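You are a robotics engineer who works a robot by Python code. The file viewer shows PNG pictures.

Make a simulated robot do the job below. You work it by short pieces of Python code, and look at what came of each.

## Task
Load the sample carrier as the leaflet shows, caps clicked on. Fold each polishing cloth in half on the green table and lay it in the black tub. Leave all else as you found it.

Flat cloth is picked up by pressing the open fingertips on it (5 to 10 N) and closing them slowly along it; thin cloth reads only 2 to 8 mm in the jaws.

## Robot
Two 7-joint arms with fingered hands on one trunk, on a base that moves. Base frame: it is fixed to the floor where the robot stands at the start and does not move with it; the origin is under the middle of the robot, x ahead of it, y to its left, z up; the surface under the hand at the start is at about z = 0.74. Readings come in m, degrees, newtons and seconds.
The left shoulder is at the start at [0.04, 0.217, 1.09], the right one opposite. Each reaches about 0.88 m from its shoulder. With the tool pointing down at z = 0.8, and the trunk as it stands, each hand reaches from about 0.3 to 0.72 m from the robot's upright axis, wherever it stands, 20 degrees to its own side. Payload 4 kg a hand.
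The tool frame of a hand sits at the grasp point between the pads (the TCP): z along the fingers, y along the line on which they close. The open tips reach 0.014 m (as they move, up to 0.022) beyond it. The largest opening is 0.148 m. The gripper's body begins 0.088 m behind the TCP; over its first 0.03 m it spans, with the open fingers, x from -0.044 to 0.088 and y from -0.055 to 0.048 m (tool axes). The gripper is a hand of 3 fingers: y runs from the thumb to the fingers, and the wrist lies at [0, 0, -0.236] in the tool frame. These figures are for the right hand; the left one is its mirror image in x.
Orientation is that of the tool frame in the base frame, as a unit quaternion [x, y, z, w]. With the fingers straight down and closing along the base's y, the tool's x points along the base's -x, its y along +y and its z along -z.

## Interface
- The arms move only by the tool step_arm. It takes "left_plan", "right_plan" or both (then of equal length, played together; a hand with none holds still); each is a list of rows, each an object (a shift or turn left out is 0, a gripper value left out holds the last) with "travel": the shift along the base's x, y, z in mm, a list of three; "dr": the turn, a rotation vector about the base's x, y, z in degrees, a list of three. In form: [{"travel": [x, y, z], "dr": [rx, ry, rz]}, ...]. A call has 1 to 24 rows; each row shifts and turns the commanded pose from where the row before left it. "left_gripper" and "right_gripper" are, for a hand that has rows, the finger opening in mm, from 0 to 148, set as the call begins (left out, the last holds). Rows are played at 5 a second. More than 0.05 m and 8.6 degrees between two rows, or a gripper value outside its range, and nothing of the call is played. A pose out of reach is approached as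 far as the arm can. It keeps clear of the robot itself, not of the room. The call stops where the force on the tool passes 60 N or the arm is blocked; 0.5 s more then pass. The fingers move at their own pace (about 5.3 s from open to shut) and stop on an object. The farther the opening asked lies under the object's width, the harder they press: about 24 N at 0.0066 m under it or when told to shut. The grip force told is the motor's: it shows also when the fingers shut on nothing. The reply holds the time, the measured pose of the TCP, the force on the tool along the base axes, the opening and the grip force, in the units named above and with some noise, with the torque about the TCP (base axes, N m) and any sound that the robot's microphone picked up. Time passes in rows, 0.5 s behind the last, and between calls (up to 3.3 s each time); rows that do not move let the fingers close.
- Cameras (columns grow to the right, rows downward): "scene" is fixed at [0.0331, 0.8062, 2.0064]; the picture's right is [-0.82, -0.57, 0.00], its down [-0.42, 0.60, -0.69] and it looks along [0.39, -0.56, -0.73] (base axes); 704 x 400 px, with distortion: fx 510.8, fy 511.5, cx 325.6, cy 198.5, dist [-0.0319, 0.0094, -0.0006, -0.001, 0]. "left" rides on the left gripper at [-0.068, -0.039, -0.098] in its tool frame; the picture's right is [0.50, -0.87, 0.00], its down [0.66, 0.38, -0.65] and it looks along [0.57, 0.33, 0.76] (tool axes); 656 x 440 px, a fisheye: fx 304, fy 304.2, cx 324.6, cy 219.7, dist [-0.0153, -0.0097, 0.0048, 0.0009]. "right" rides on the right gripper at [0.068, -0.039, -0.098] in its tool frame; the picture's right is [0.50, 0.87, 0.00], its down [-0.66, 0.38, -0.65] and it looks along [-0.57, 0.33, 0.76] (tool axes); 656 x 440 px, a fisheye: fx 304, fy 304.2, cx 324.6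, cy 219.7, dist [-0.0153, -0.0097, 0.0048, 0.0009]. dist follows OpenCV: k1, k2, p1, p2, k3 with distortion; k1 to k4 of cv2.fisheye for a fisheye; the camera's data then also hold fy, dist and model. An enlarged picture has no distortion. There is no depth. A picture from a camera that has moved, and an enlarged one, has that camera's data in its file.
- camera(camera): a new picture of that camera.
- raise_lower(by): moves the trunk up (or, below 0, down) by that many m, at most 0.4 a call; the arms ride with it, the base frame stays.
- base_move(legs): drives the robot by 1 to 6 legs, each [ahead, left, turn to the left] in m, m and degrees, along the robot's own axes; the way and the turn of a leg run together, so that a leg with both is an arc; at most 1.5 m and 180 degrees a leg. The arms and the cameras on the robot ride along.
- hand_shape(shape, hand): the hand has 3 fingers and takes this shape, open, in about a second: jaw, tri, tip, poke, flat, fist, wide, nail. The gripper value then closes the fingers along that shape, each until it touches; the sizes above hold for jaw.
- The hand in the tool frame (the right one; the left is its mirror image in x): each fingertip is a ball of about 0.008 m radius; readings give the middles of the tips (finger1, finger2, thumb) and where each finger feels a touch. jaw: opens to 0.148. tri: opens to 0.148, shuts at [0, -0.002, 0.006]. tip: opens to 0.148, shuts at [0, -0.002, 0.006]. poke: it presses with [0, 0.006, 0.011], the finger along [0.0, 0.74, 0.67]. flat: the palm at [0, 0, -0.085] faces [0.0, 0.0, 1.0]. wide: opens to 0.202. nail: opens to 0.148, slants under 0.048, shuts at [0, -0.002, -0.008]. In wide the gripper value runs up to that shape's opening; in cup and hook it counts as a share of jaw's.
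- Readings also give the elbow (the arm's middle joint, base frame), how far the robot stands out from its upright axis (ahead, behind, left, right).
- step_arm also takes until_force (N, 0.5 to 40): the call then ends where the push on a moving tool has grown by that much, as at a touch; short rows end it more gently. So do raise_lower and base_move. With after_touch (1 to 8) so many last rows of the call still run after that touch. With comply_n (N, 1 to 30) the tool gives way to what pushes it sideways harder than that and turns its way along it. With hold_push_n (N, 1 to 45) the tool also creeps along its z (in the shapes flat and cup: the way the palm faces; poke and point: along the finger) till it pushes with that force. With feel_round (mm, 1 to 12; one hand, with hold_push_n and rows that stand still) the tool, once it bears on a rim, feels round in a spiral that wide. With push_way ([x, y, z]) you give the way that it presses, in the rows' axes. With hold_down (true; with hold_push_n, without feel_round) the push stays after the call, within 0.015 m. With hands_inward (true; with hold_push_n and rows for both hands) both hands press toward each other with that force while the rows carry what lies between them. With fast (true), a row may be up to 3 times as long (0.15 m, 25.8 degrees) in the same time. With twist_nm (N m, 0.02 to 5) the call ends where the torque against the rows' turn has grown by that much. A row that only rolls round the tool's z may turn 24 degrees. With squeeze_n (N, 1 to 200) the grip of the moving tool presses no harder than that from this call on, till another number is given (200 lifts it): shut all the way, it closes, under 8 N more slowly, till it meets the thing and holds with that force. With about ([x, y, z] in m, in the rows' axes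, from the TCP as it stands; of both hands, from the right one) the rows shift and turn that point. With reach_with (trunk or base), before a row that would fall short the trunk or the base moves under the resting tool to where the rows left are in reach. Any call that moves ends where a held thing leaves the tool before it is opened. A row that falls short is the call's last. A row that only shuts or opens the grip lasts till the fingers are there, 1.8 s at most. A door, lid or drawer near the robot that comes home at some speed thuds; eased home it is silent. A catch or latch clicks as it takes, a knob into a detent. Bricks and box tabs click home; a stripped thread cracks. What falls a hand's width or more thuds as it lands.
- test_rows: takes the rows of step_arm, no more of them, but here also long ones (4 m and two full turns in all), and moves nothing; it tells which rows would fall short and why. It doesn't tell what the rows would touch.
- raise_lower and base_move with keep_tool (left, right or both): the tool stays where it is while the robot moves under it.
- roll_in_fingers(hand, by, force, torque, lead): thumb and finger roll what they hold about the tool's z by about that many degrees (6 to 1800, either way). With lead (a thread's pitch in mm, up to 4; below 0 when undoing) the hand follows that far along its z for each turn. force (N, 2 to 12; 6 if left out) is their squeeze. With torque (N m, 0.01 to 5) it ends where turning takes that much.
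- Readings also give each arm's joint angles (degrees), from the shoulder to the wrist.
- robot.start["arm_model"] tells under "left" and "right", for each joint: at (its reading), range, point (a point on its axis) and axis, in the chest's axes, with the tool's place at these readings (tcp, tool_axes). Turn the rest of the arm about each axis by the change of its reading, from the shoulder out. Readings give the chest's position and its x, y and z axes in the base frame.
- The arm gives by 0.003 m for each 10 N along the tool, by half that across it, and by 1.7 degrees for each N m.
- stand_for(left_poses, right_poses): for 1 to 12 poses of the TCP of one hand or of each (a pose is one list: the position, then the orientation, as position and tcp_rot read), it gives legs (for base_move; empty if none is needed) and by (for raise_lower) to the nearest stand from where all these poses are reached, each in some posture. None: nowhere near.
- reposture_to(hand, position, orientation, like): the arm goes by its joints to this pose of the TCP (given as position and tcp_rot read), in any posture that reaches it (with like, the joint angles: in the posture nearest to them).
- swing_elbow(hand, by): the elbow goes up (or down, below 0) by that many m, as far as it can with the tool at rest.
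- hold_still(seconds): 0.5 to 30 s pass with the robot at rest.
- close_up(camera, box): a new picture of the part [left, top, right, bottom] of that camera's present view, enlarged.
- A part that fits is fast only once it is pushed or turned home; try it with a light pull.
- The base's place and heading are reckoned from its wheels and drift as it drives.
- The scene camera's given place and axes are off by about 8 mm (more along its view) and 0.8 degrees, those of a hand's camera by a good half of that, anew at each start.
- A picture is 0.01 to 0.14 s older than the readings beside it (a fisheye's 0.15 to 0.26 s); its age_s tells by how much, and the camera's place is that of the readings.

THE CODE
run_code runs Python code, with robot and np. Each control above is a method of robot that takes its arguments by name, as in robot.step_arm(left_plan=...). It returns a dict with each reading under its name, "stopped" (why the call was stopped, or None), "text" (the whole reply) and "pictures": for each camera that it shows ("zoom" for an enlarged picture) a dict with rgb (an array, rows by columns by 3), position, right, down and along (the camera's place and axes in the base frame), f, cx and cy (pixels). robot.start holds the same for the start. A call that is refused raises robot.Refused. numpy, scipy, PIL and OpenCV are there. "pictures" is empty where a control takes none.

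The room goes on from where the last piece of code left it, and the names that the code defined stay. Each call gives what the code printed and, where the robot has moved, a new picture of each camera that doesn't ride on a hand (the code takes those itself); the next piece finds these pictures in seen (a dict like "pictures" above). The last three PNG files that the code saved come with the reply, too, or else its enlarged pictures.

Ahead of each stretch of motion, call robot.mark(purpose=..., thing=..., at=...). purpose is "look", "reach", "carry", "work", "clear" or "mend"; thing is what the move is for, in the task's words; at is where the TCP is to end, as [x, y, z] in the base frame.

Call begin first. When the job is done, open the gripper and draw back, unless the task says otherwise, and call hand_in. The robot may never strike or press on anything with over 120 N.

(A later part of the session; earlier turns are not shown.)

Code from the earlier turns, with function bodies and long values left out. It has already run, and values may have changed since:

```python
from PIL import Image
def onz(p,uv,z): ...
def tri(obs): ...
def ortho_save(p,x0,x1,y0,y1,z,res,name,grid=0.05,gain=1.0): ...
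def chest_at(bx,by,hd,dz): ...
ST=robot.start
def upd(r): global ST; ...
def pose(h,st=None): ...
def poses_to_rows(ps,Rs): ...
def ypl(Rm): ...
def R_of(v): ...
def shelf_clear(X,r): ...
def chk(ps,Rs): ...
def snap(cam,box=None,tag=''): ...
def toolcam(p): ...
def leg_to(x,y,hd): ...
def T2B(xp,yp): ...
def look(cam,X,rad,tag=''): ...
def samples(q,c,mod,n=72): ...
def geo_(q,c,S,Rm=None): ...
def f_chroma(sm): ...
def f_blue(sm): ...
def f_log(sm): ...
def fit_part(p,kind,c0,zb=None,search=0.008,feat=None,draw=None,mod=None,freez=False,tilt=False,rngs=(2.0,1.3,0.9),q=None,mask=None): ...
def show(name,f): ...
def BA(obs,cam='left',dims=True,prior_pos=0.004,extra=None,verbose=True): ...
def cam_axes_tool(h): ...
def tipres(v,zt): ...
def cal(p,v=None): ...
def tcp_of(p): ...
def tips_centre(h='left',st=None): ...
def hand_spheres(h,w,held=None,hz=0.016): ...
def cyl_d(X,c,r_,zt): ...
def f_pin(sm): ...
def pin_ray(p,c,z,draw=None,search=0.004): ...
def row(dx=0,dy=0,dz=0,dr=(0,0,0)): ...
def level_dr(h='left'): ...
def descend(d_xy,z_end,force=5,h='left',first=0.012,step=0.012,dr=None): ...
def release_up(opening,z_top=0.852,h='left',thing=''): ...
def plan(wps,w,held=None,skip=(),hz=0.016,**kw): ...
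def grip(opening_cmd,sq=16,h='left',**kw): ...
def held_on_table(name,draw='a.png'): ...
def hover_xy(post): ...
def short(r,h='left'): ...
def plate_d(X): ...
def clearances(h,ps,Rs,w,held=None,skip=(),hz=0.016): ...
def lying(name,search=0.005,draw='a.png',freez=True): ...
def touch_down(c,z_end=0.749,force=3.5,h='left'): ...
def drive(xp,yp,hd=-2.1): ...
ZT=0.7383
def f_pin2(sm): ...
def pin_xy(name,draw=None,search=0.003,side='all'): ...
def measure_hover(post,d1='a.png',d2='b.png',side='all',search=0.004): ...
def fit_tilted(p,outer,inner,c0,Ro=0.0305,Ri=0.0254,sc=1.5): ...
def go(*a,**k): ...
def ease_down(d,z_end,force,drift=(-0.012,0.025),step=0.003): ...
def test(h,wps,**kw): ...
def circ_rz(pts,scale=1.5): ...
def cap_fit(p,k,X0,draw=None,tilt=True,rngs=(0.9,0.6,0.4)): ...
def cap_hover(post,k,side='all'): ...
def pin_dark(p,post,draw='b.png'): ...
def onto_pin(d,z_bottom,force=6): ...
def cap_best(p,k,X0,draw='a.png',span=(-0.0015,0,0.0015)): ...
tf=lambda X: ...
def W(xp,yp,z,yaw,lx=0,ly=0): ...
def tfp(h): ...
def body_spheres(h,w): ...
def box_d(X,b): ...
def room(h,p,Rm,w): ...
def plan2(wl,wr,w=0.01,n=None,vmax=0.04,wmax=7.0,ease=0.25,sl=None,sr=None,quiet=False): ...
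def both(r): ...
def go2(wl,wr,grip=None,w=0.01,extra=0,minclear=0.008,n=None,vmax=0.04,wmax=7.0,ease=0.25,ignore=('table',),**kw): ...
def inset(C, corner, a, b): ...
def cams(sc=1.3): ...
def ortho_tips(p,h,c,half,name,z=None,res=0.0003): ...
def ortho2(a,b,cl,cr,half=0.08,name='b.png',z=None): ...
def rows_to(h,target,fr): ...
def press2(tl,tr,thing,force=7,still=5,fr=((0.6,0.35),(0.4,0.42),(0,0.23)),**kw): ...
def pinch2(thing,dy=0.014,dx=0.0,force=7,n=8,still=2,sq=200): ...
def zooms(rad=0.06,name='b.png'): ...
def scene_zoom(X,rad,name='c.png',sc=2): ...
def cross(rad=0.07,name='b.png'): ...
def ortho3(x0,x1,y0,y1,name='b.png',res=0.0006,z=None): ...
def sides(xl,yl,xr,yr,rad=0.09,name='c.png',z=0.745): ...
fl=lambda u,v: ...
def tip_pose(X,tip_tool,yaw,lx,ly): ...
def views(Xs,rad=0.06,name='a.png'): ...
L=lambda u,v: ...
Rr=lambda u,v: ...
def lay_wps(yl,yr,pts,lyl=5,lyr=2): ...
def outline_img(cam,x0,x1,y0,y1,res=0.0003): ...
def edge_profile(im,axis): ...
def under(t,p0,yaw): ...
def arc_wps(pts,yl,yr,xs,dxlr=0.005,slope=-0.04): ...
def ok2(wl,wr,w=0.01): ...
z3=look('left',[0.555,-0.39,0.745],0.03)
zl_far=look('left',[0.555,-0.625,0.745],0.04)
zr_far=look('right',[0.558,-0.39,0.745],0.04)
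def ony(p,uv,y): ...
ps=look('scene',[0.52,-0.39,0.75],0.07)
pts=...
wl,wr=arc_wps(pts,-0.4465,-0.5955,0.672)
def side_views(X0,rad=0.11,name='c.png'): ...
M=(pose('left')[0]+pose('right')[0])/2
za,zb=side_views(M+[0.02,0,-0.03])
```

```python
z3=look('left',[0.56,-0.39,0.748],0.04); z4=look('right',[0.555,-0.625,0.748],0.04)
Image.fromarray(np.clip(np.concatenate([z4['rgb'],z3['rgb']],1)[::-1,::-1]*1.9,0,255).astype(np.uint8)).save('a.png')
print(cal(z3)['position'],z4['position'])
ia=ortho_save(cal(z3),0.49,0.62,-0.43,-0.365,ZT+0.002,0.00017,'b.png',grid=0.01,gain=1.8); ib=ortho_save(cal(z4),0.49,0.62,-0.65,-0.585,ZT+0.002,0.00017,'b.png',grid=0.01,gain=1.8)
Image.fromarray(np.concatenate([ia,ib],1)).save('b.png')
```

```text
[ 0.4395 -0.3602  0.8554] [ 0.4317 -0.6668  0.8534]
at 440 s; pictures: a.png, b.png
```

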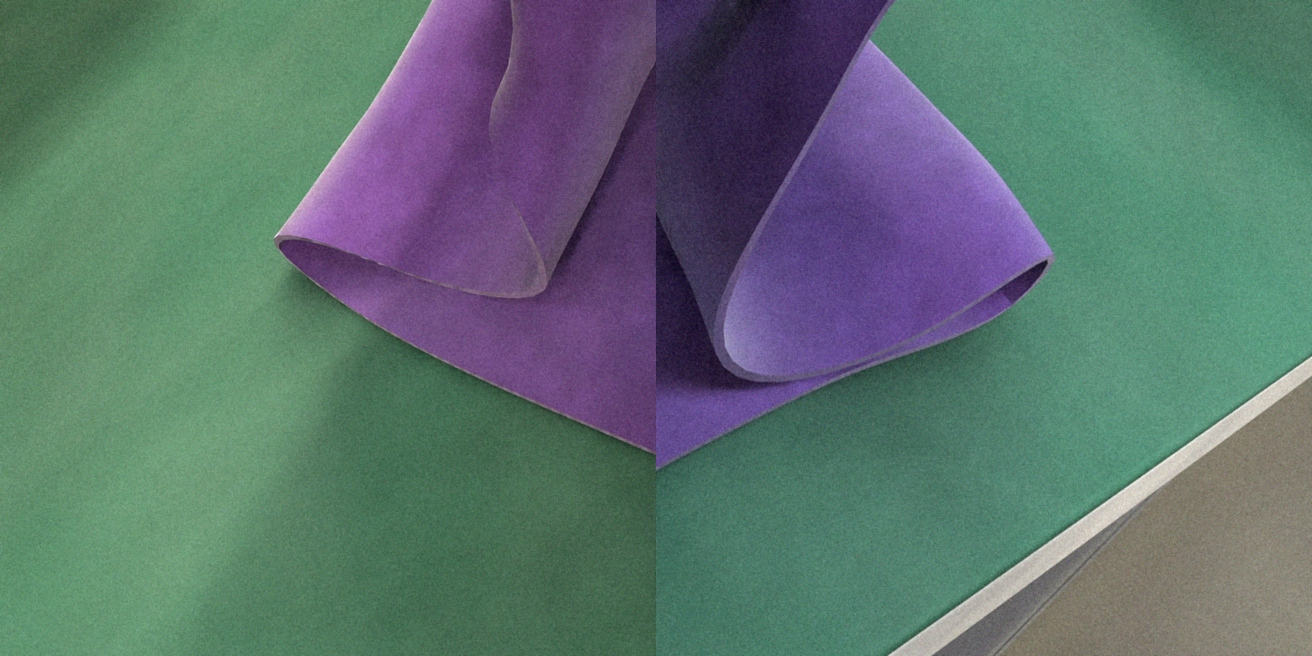

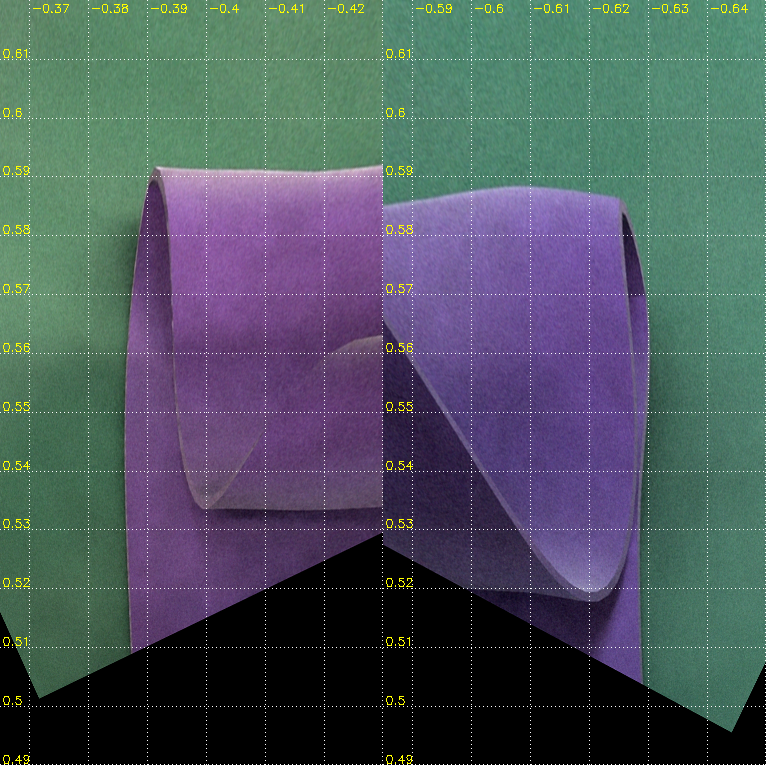

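```python
def rows_via(h,wps):
    p0,R0=pose(h); ps=[p0]+[np.array(w[:3]) for w in wps]; Rs=[R0]+[R_of(w[3:]) for w in wps]
    return poses_to_rows(np.array(ps),Rs)
pts=[(0.520,0.803,34.5,1,0.004),(0.517,0.803,34,1,0.004),(0.513,0.803,33,1,0.004),(0.506,0.804,31,1,0.004),(0.496,0.807,28,0.9,0.004),(0.485,0.813,24,0.8,0.004),(0.475,0.822,19,0.6,0.004),(0.468,0.831,15,0.4,0.004),(0.465,0.836,13,0.3,0.004)]
wl,wr=arc_wps(pts,-0.4465,-0.5955,0.672)
rl,rr=rows_via('left',wl),rows_via('right',wr)
t=robot.test_rows(left_plan=rl,right_plan=rr)['text']; print(t); assert t.startswith('every row')
robot.mark(purpose='clear',thing='purple polishing cloth',at=wl[-1][:3])
r=upd(robot.step_arm(left_plan=rl,right_plan=rr,left_gripper=26,right_gripper=26)); both(r)
za,zb=side_views([0.50,-0.51,0.755],0.12)
a,b=cams(); ortho3(0.36,0.68,-0.69,-0.34,res=0.0007)
```

```text
every row is in reach
left fingertips at the last pose, as now bent (base frame): [[0.463, -0.438, 0.835], [0.472, -0.444, 0.834], [0.472, -0.428, 0.832]]
right fingertips at the last pose, as now bent (base frame): [[0.454, -0.59, 0.833], [0.465, -0.581, 0.83], [0.466, -0.594, 0.832]]
t 442.4 | p [0.4672, -0.4345, 0.8363] ypl [147.9  13.   -1.8] F [0.1, 0.9, 0.2] w 0.0266 g 0.0 | elbow [0.472, -0.155, 1.051] q [100.7, 27.9, -83.2, 133.9, -126.6, 115.7, 127.5] chest z 0.9845 base [0.0934, -0.5024, -2.2] []
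t 442.4 | p [0.4629, -0.5909, 0.8361] ypl [28.3 12.9  1.5] F [-0.3, 0.4, -1.4] w 0.0255 g 0.0 | elbow [0.452, -0.871, 1.036] q [97.6, 26.8, -79.8, 133.2, -129.7, 119.9, 125.0] chest z 0.9845 base [0.0934, -0.5024, -2.2] []
at 442 s; pictures: scene, c.png, a.png, b.png
```

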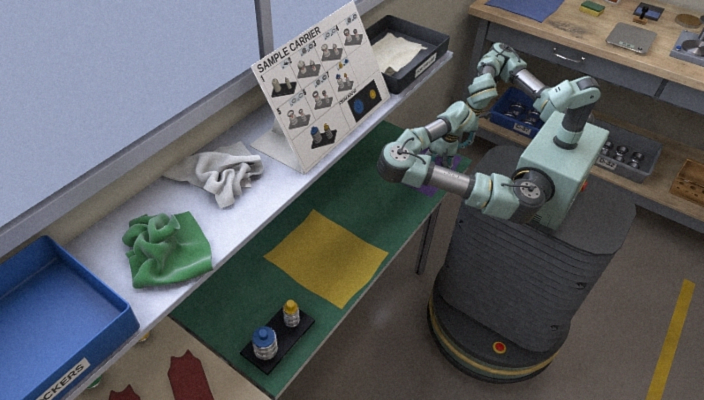

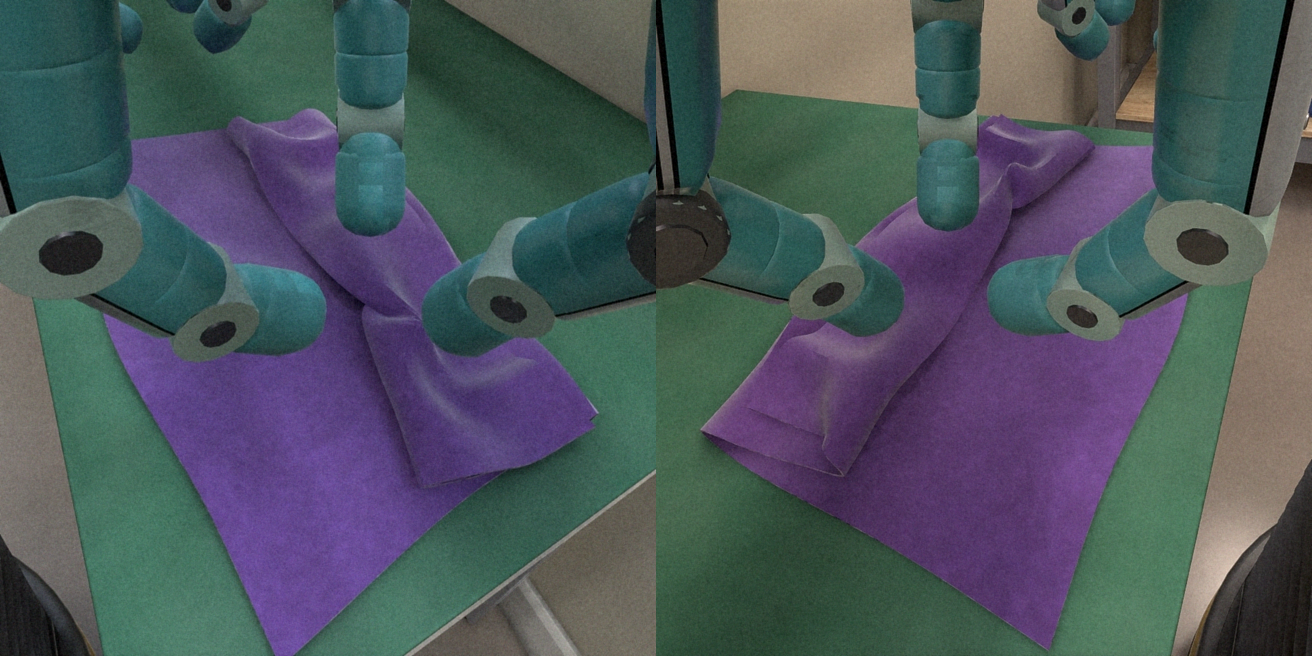

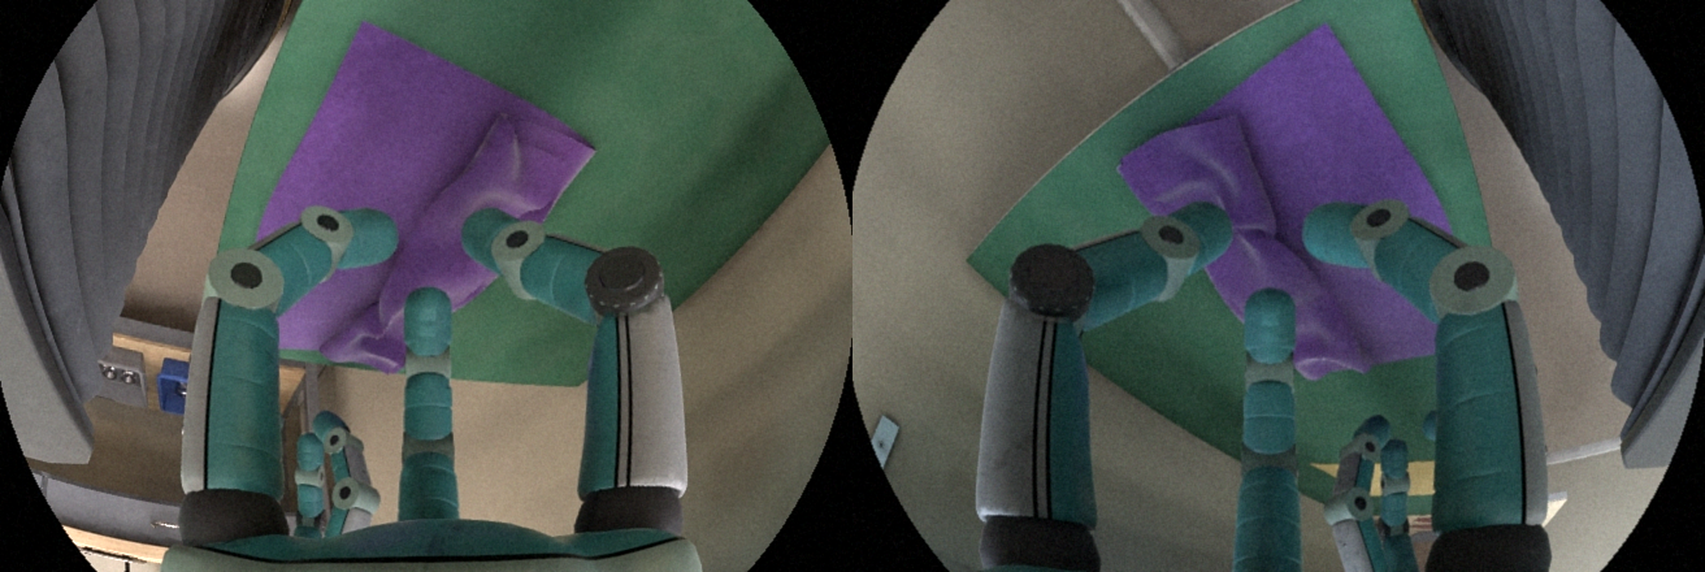

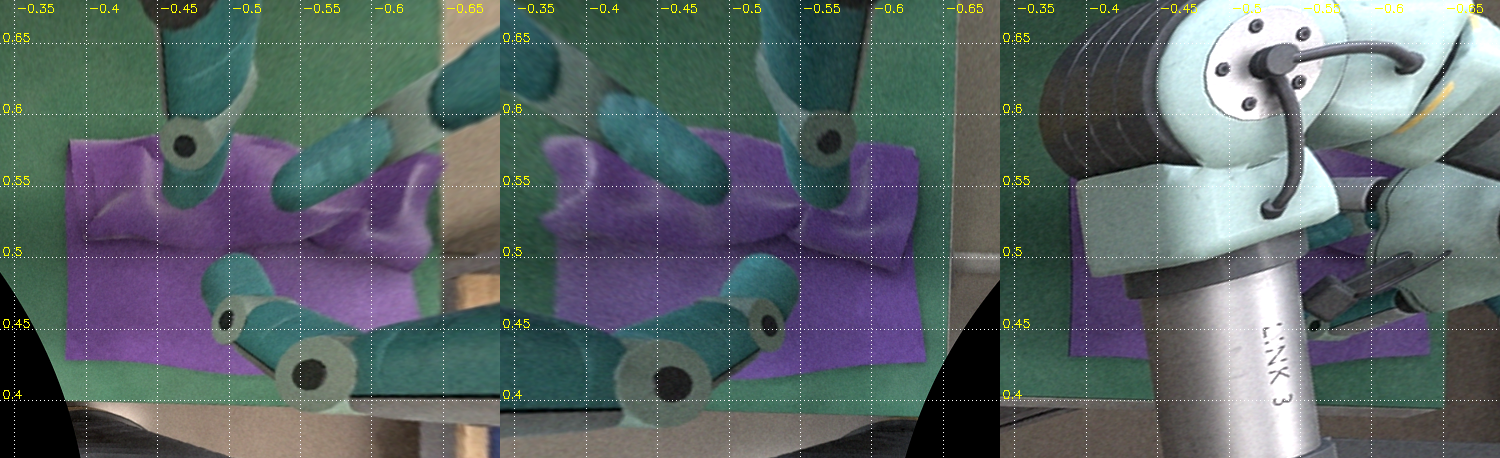

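```python
z3=look('left',[0.54,-0.42,0.75],0.055); z4=look('right',[0.535,-0.60,0.75],0.055)
Image.fromarray(np.clip(np.concatenate([z4['rgb'],z3['rgb']],1)[::-1,::-1]*1.9,0,255).astype(np.uint8)).save('a.png')
z5=look('left',[0.54,-0.58,0.75],0.075); z6=look('right',[0.54,-0.44,0.75],0.075)
Image.fromarray(np.clip(np.concatenate([z6['rgb'],z5['rgb']],1)[::-1,::-1]*1.9,0,255).astype(np.uint8)).save('b.png')
scene_zoom([0.53,-0.51,0.75],0.13)
print(cal(z3)['position'],z4['position'])
```

```text
[ 0.4073 -0.3615  0.9208] [ 0.4014 -0.6603  0.9201]
at 442 s; pictures: a.png, b.png, c.png
```

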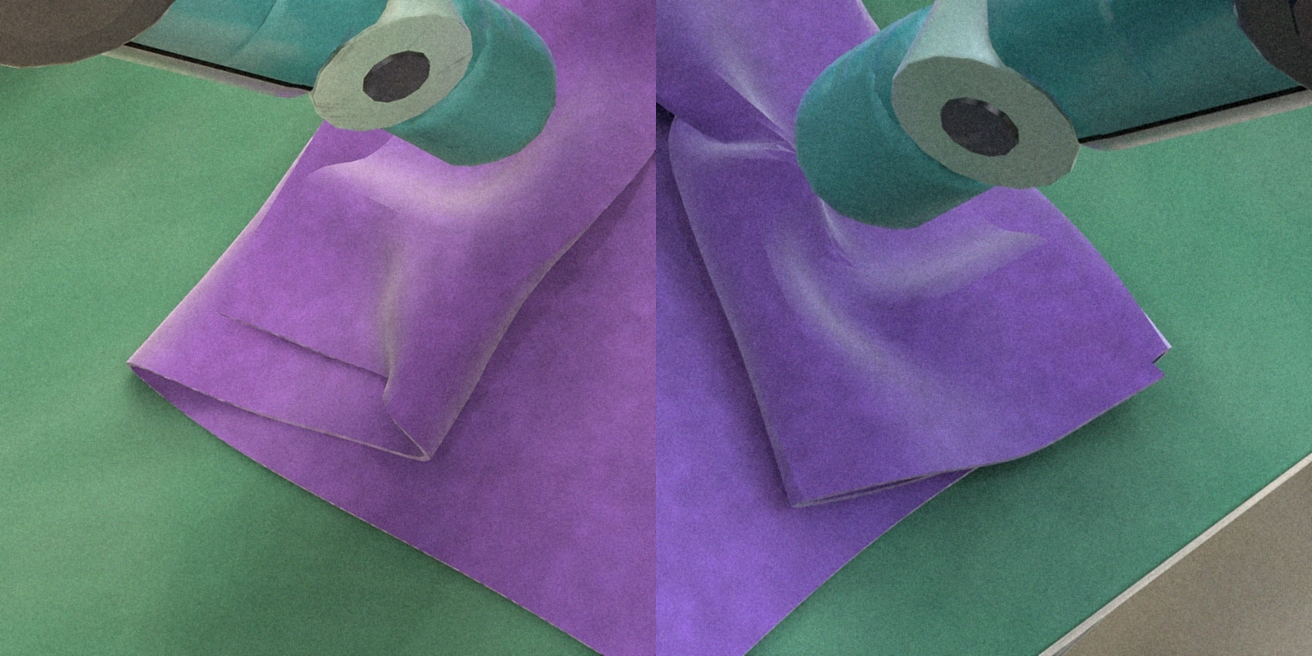

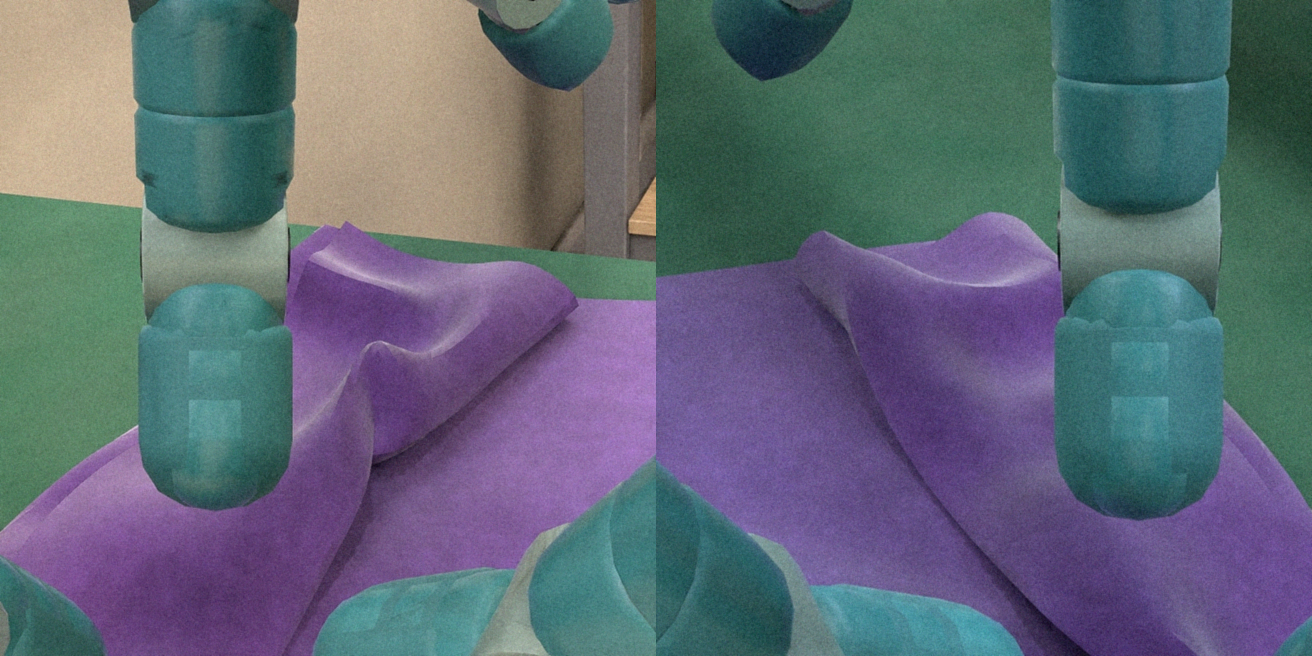

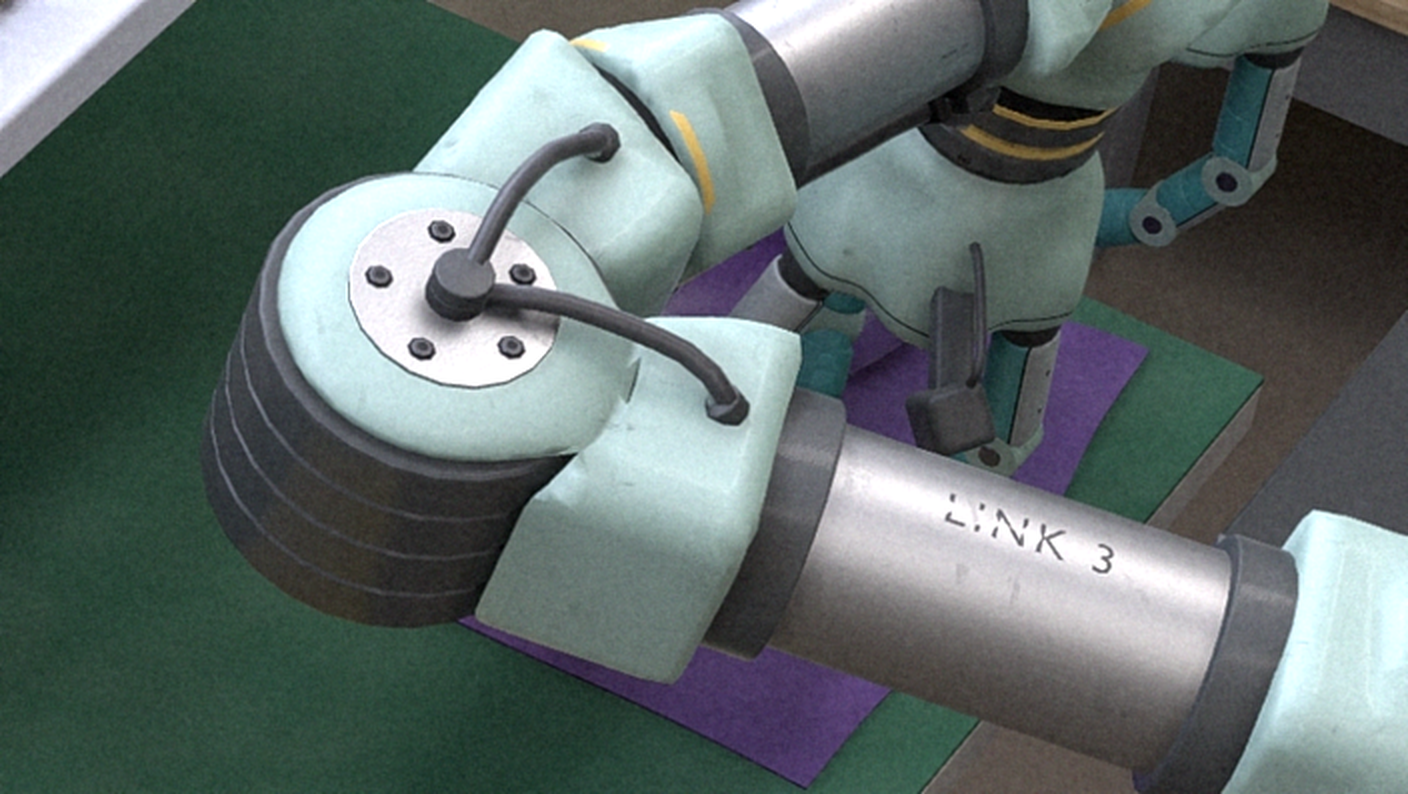

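```python
def T(p1,u1,p2,u2,name):
    X,e=tri([(cal(p1),fl(*u1)),(cal(p2),fl(*u2))]); print(name,X.round(4),np.round(e,4)); return X
T(z5,(308,258),z4,(389,238),'right ridge end')
T(z5,(347,222),z4,(507,377),'right flap corner')
T(z5,(328,226),z4,(514,347),'right crease end')
T(z5,(378,342),z4,(134,150),'kink')
T(z5,(578,305),z4,(138,507),'right 2nd bend end')
T(z3,(310,178),z6,(394,262),'left ridge end')
T(z3,(128,362),z6,(355,213),'left crease end')
T(z3,(428,461),z6,(140,258),'left 2nd bend end')
print(onz(cal(z3),fl(218,313),0.755),onz(cal(z3),fl(218,313),0.75))
ia=ortho_save(cal(look('left',[0.54,-0.46,0.755],0.10)),0.47,0.61,-0.55,-0.37,0.757,0.00025,'b.png',grid=0.02,gain=1.8); ib=ortho_save(cal(look('right',[0.54,-0.56,0.755],0.10)),0.47,0.61,-0.65,-0.47,0.757,0.00025,'b.png',grid=0.02,gain=1.8)
Image.fromarray(np.concatenate([ia,ib],1)).save('b.png')
```

```text
right ridge end [ 0.5531 -0.6054  0.759 ] [0.0008 0.0008]
right flap corner [ 0.5566 -0.6346  0.7524] [0.0009 0.0009]
right crease end [ 0.5613 -0.6314  0.7531] [0.0016 0.0016]
kink [ 0.5177 -0.57    0.7628] [0.0006 0.0006]
right 2nd bend end [ 0.4879 -0.6192  0.7445] [0.0002 0.0002]
left ridge end [ 0.5593 -0.429   0.7613] [0.0006 0.0006]
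left crease end [ 0.573  -0.3871  0.7506] [0.0001 0.0001]
left 2nd bend end [ 0.5071 -0.3965  0.7517] [0.0008 0.0008]
[[ 0.5595 -0.4007  0.755 ]] [[ 0.5641 -0.4019  0.75  ]]
at 442 s; pictures: b.png
```

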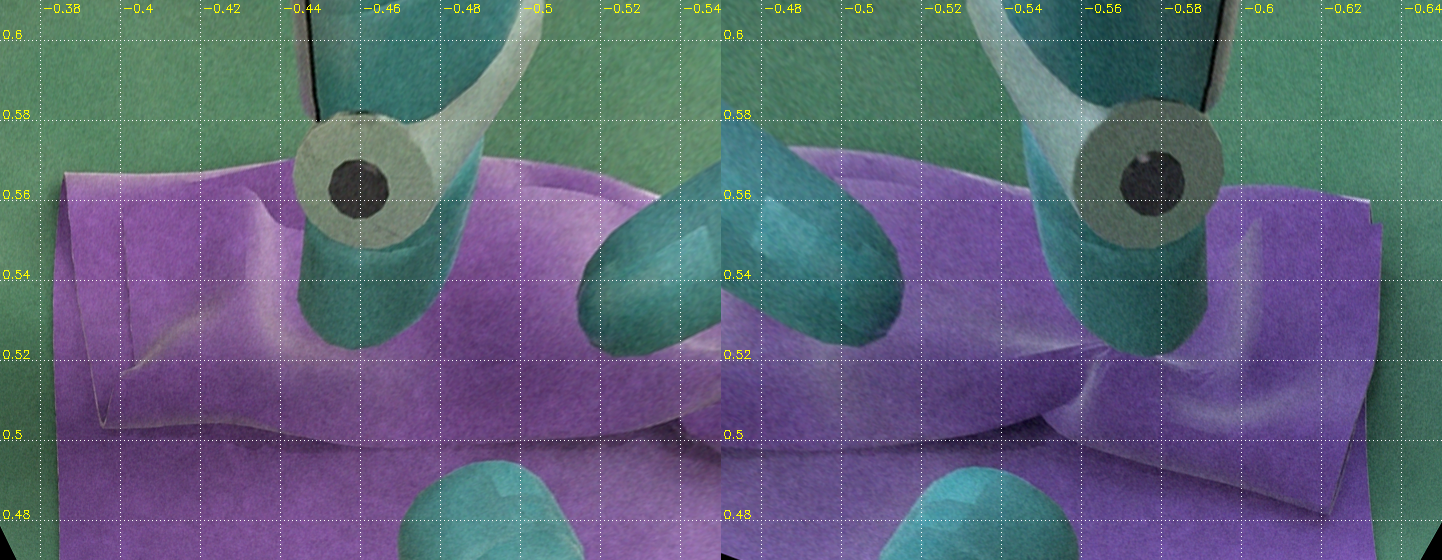

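```python
wl=[[0.505,-0.432,0.808,115,9,0],[0.545,-0.431,0.783,90,-2,0]]; wr=[[0.500,-0.599,0.808,62,9,0],[0.539,-0.604,0.783,90,-2,0]]
o=ok2(wl,wr,w=0.04); print(o)
assert o[0]
robot.mark(purpose='mend',thing='turned-back flap of purple polishing cloth',at=wl[-1][:3])
r=go2(wl,wr,grip=40,w=0.04,vmax=0.03,wmax=8)
a,b=cams(); zooms(0.06,'b.png'); cross(0.07,'c.png')
```

```text
(True, 'every row is in reach\nleft fingertips at the last pose, as now bent (base frame): [[0.535, -0.413, 0.777], [0.534, -0.45, 0.777], [0.566, -0.431, 0.776]]\nright fingertips at the last pose, as now bent (base frame): [[0.529, -0.622, 0.777], [0.528, -0.586, 0.777], [0.561, -0.604, 0.776]]', {'l:shelf': (0.015, 13.0), 'l:table': (0.029, 13.0), 'r:shelf': (0.015, 12.5), 'r:table': (0.029, 13.0), 'hands': (0.016, 6.0)})
11 rows {'l:shelf': (0.015, 11.0), 'l:table': (0.029, 11.0), 'r:shelf': (0.015, 10.5), 'r:table': (0.029, 11.0), 'hands': (0.016, 5.0)}
t 445.0 | p [0.5451, -0.4305, 0.7822] ypl [90.2 -2.  -0.1] F [-0.6, 0.6, 0.9] w 0.0411 g 0.0 | elbow [0.476, -0.161, 1.043] q [100.4, 26.9, -97.6, 107.0, -112.0, 102.2, 49.4] chest z 0.9845 base [0.0934, -0.5024, -2.2] []
t 445.0 | p [0.5392, -0.6042, 0.7826] ypl [89.8 -2.1  0.2] F [-0.1, 0.2, 0.5] w 0.0381 g 0.1 | elbow [0.453, -0.869, 1.034] q [98.7, 26.6, -95.2, 106.6, -114.1, 104.9, 44.2] chest z 0.9845 base [0.0934, -0.5024, -2.2] []
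at 445 s; pictures: scene, a.png, b.png, c.png
```

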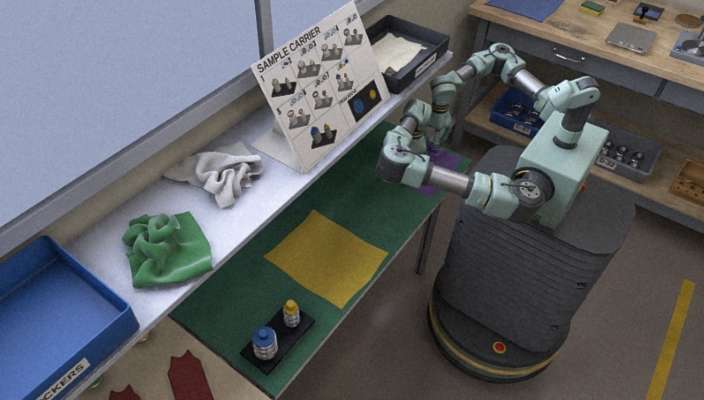

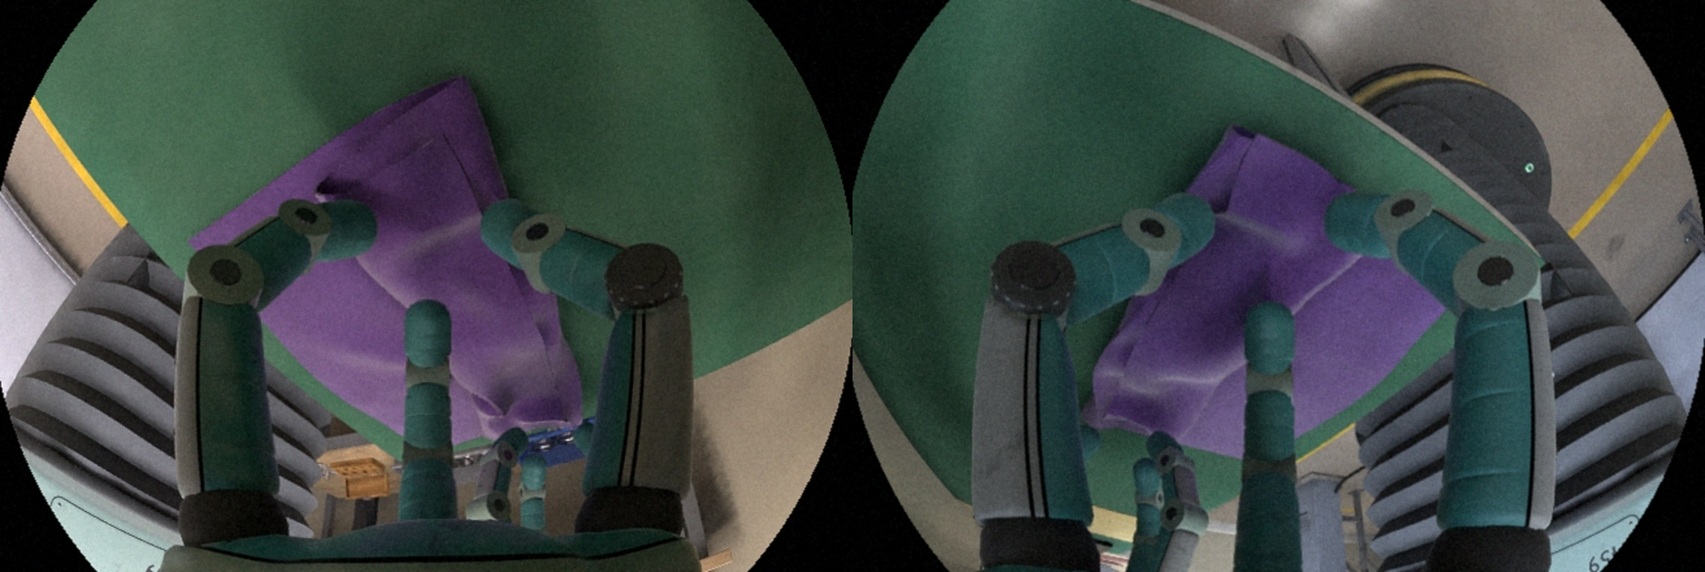

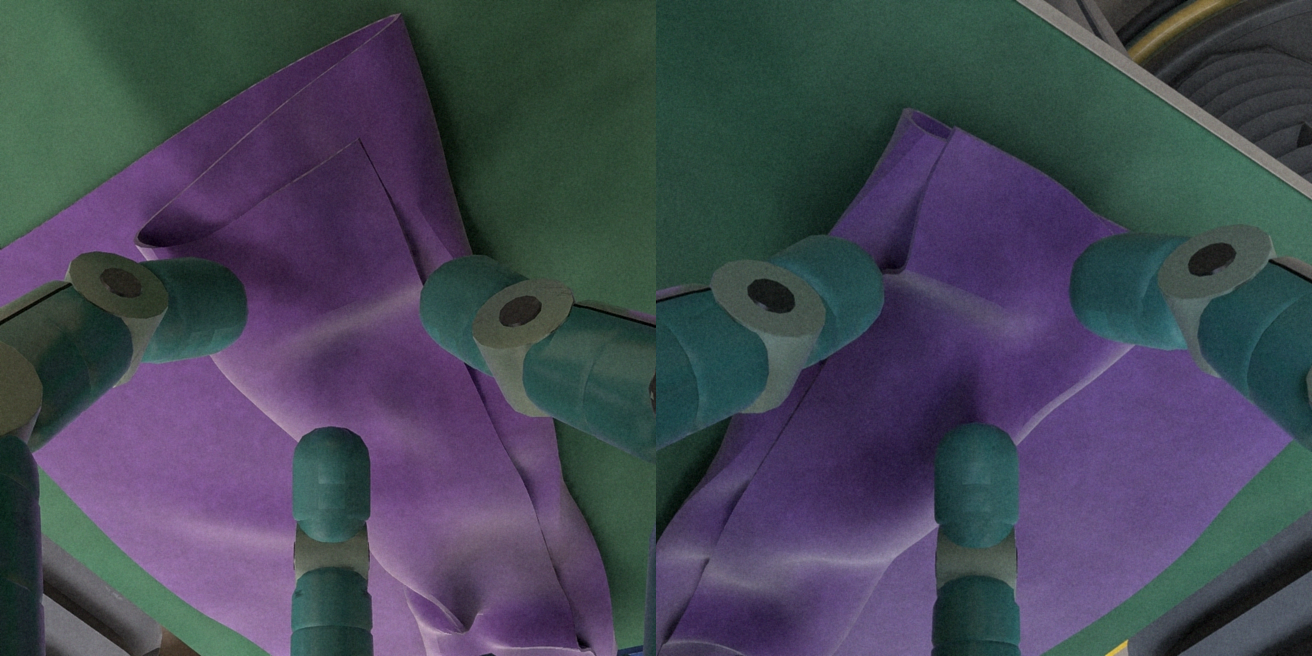

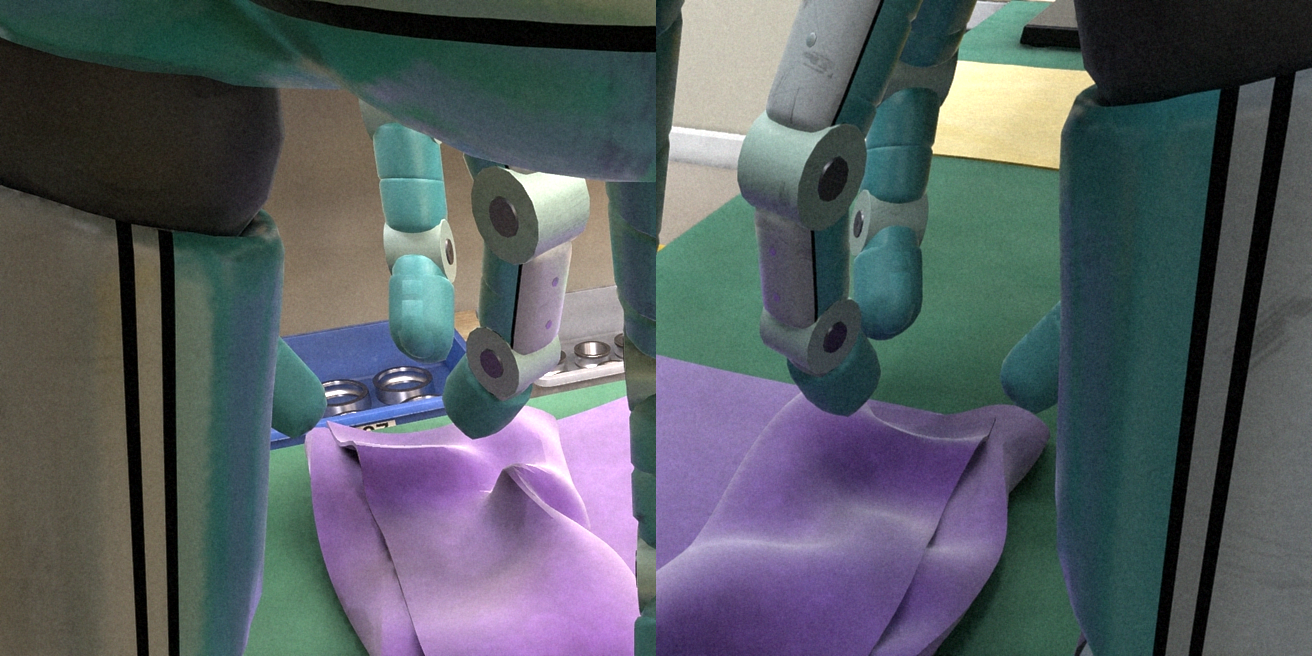

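```python
wl=[[0.5465,-0.430,0.762,90,-2,0]]; wr=[[0.5405,-0.6045,0.762,90,-2,0]]
robot.mark(purpose='mend',thing='turned-back flap of purple polishing cloth',at=wl[-1][:3])
r=go2(wl,wr,w=0.04,vmax=0.012)
a,b=cams(); zooms(0.05,'b.png'); cross(0.06,'c.png')
```

```text
3 rows {'l:shelf': (0.016, 0.0), 'l:table': (0.008, 3.0), 'r:shelf': (0.016, 0.0), 'r:table': (0.008, 3.0)}
t 446.0 | p [0.5468, -0.4296, 0.7623] ypl [89.7 -1.9 -0.1] F [-0.4, 0.4, 0.9] w 0.0411 g 0.0 | elbow [0.478, -0.161, 1.03] q [98.3, 26.9, -98.5, 106.9, -113.6, 100.6, 49.7] chest z 0.9845 base [0.0934, -0.5024, -2.2] []
t 446.0 | p [0.5402, -0.6043, 0.7624] ypl [89.8 -1.8 -0.2] F [0.5, -0.1, 1.3] w 0.0381 g 0.1 | elbow [0.455, -0.868, 1.022] q [96.8, 26.4, -96.3, 106.8, -116.0, 103.4, 45.5] chest z 0.9845 base [0.0934, -0.5024, -2.2] []
at 446 s; pictures: scene, a.png, b.png, c.png
```

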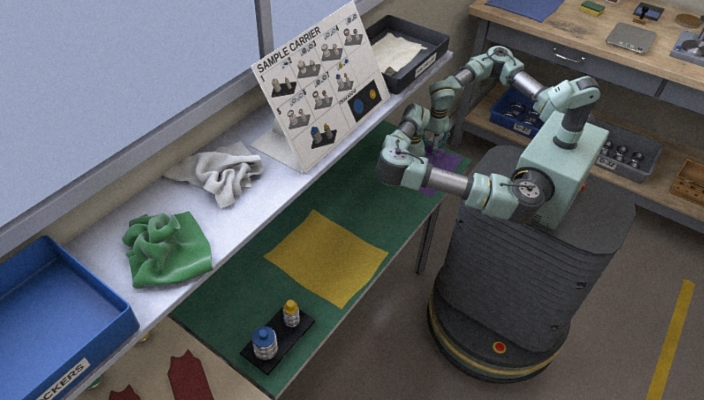

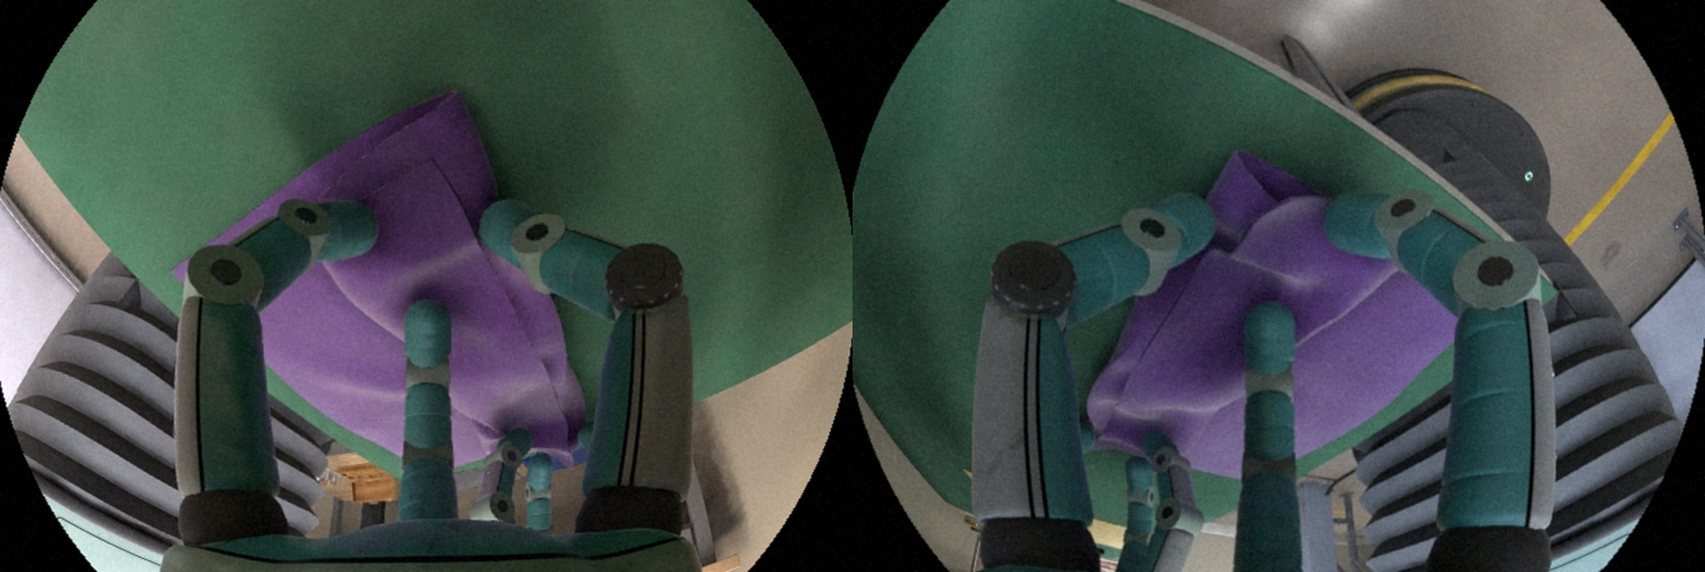

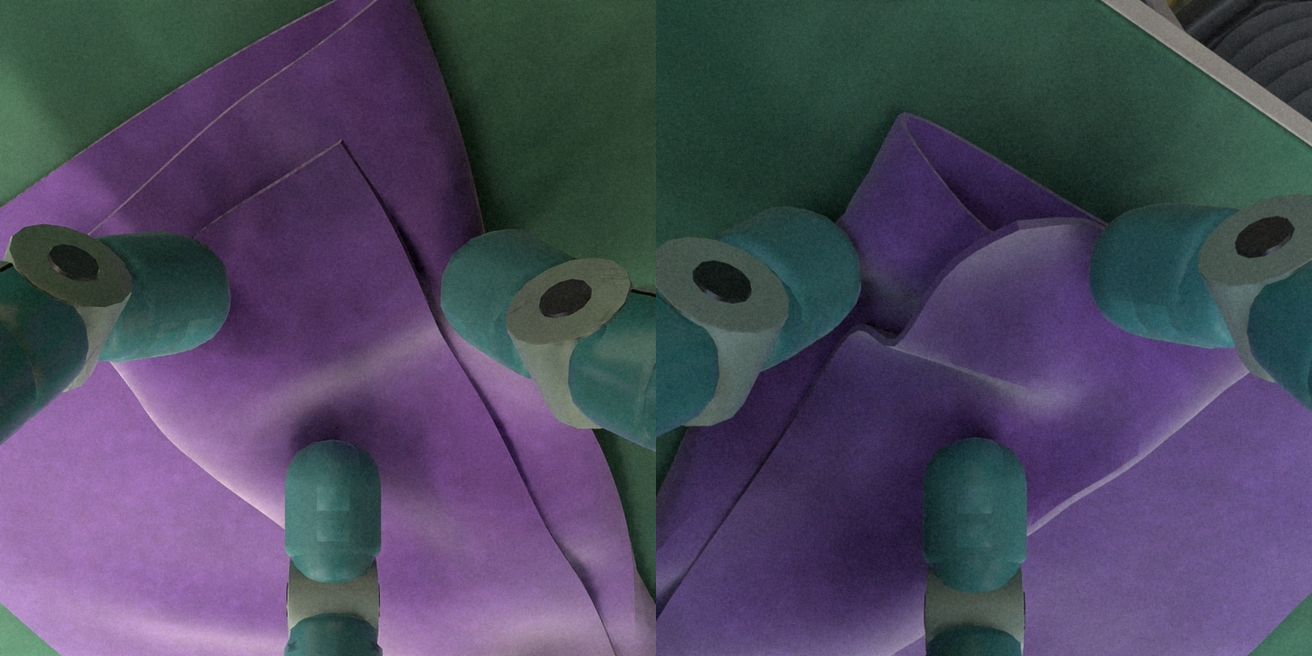

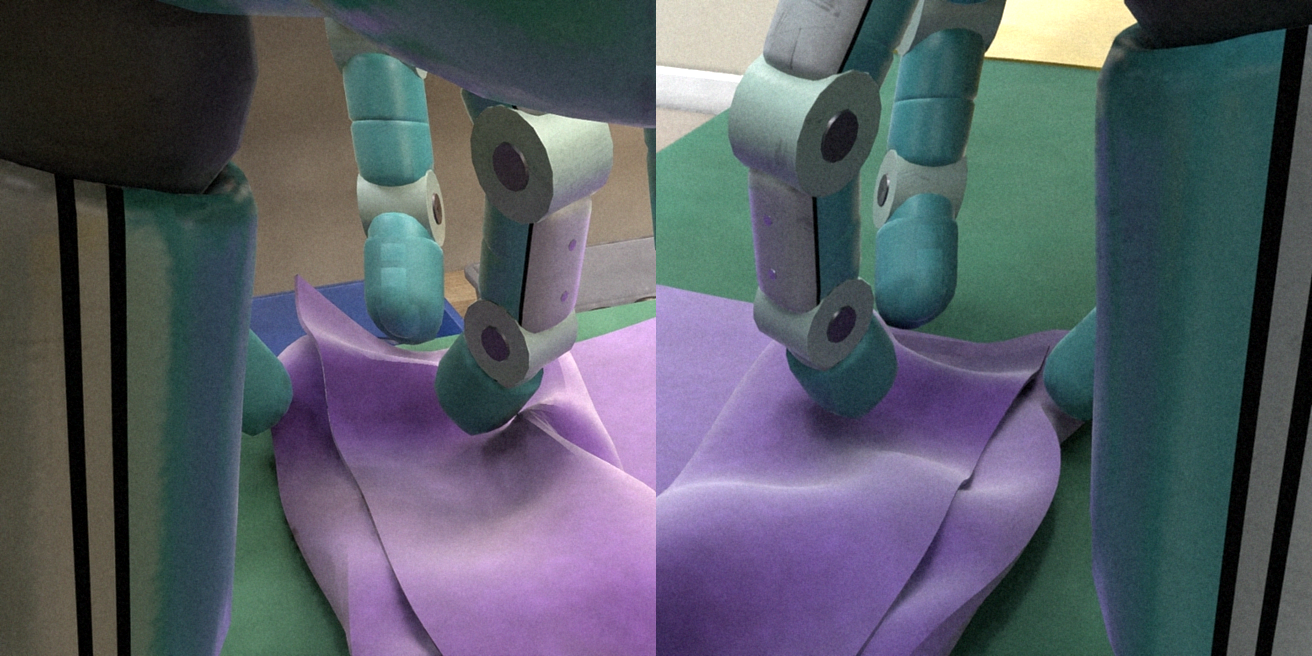

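```python
zl,zr=zooms(0.05,'b.png'); cr,cl=cross(0.06,'c.png')   # cr: right cam on the left hand, cl: left cam on the right hand
def T2(p1,u1,p2,u2,name):
    X,e=tri([(cal(p1),np.array(u1,float)),(cal(p2),np.array(u2,float))]); print(name,X.round(4),np.round(e,4)); return X
T2(zr,(362,222),cl,fl(298,274),'right corner')
T2(zr,(202,333),cl,fl(325,365),'right ridge mouth')
T2(zr,(249,115),cl,fl(305,337),'right crease end')
T2(zl,(436,322),cr,fl(1040-656,370),'left ridge mouth')
T2(zl,(342,142),cr,fl(1049-656,345),'left corner')
for h in ('left','right'):
    t,Rm=pose(h); print(h,(t+np.array(ST[h+'_fingertips'])@Rm.T).round(4))
```

```text
right corner [ 0.5491 -0.6302  0.7644] [0.0015 0.0015]
right ridge mouth [ 0.5559 -0.598   0.757 ] [0.0038 0.0038]
right crease end [ 0.5588 -0.6294  0.7505] [0.0088 0.0088]
left ridge mouth [ 0.5674 -0.4296  0.7575] [0.0026 0.0026]
left corner [ 0.5666 -0.4002  0.7509] [0.0018 0.0018]
left [[ 0.5324 -0.4054  0.7564]
 [ 0.5316 -0.4535  0.7582]
 [ 0.5749 -0.4295  0.7558]]
right [[ 0.526  -0.6285  0.757 ]
 [ 0.5263 -0.5799  0.7569]
 [ 0.5671 -0.6038  0.7564]]
at 446 s; pictures: b.png, c.png
```

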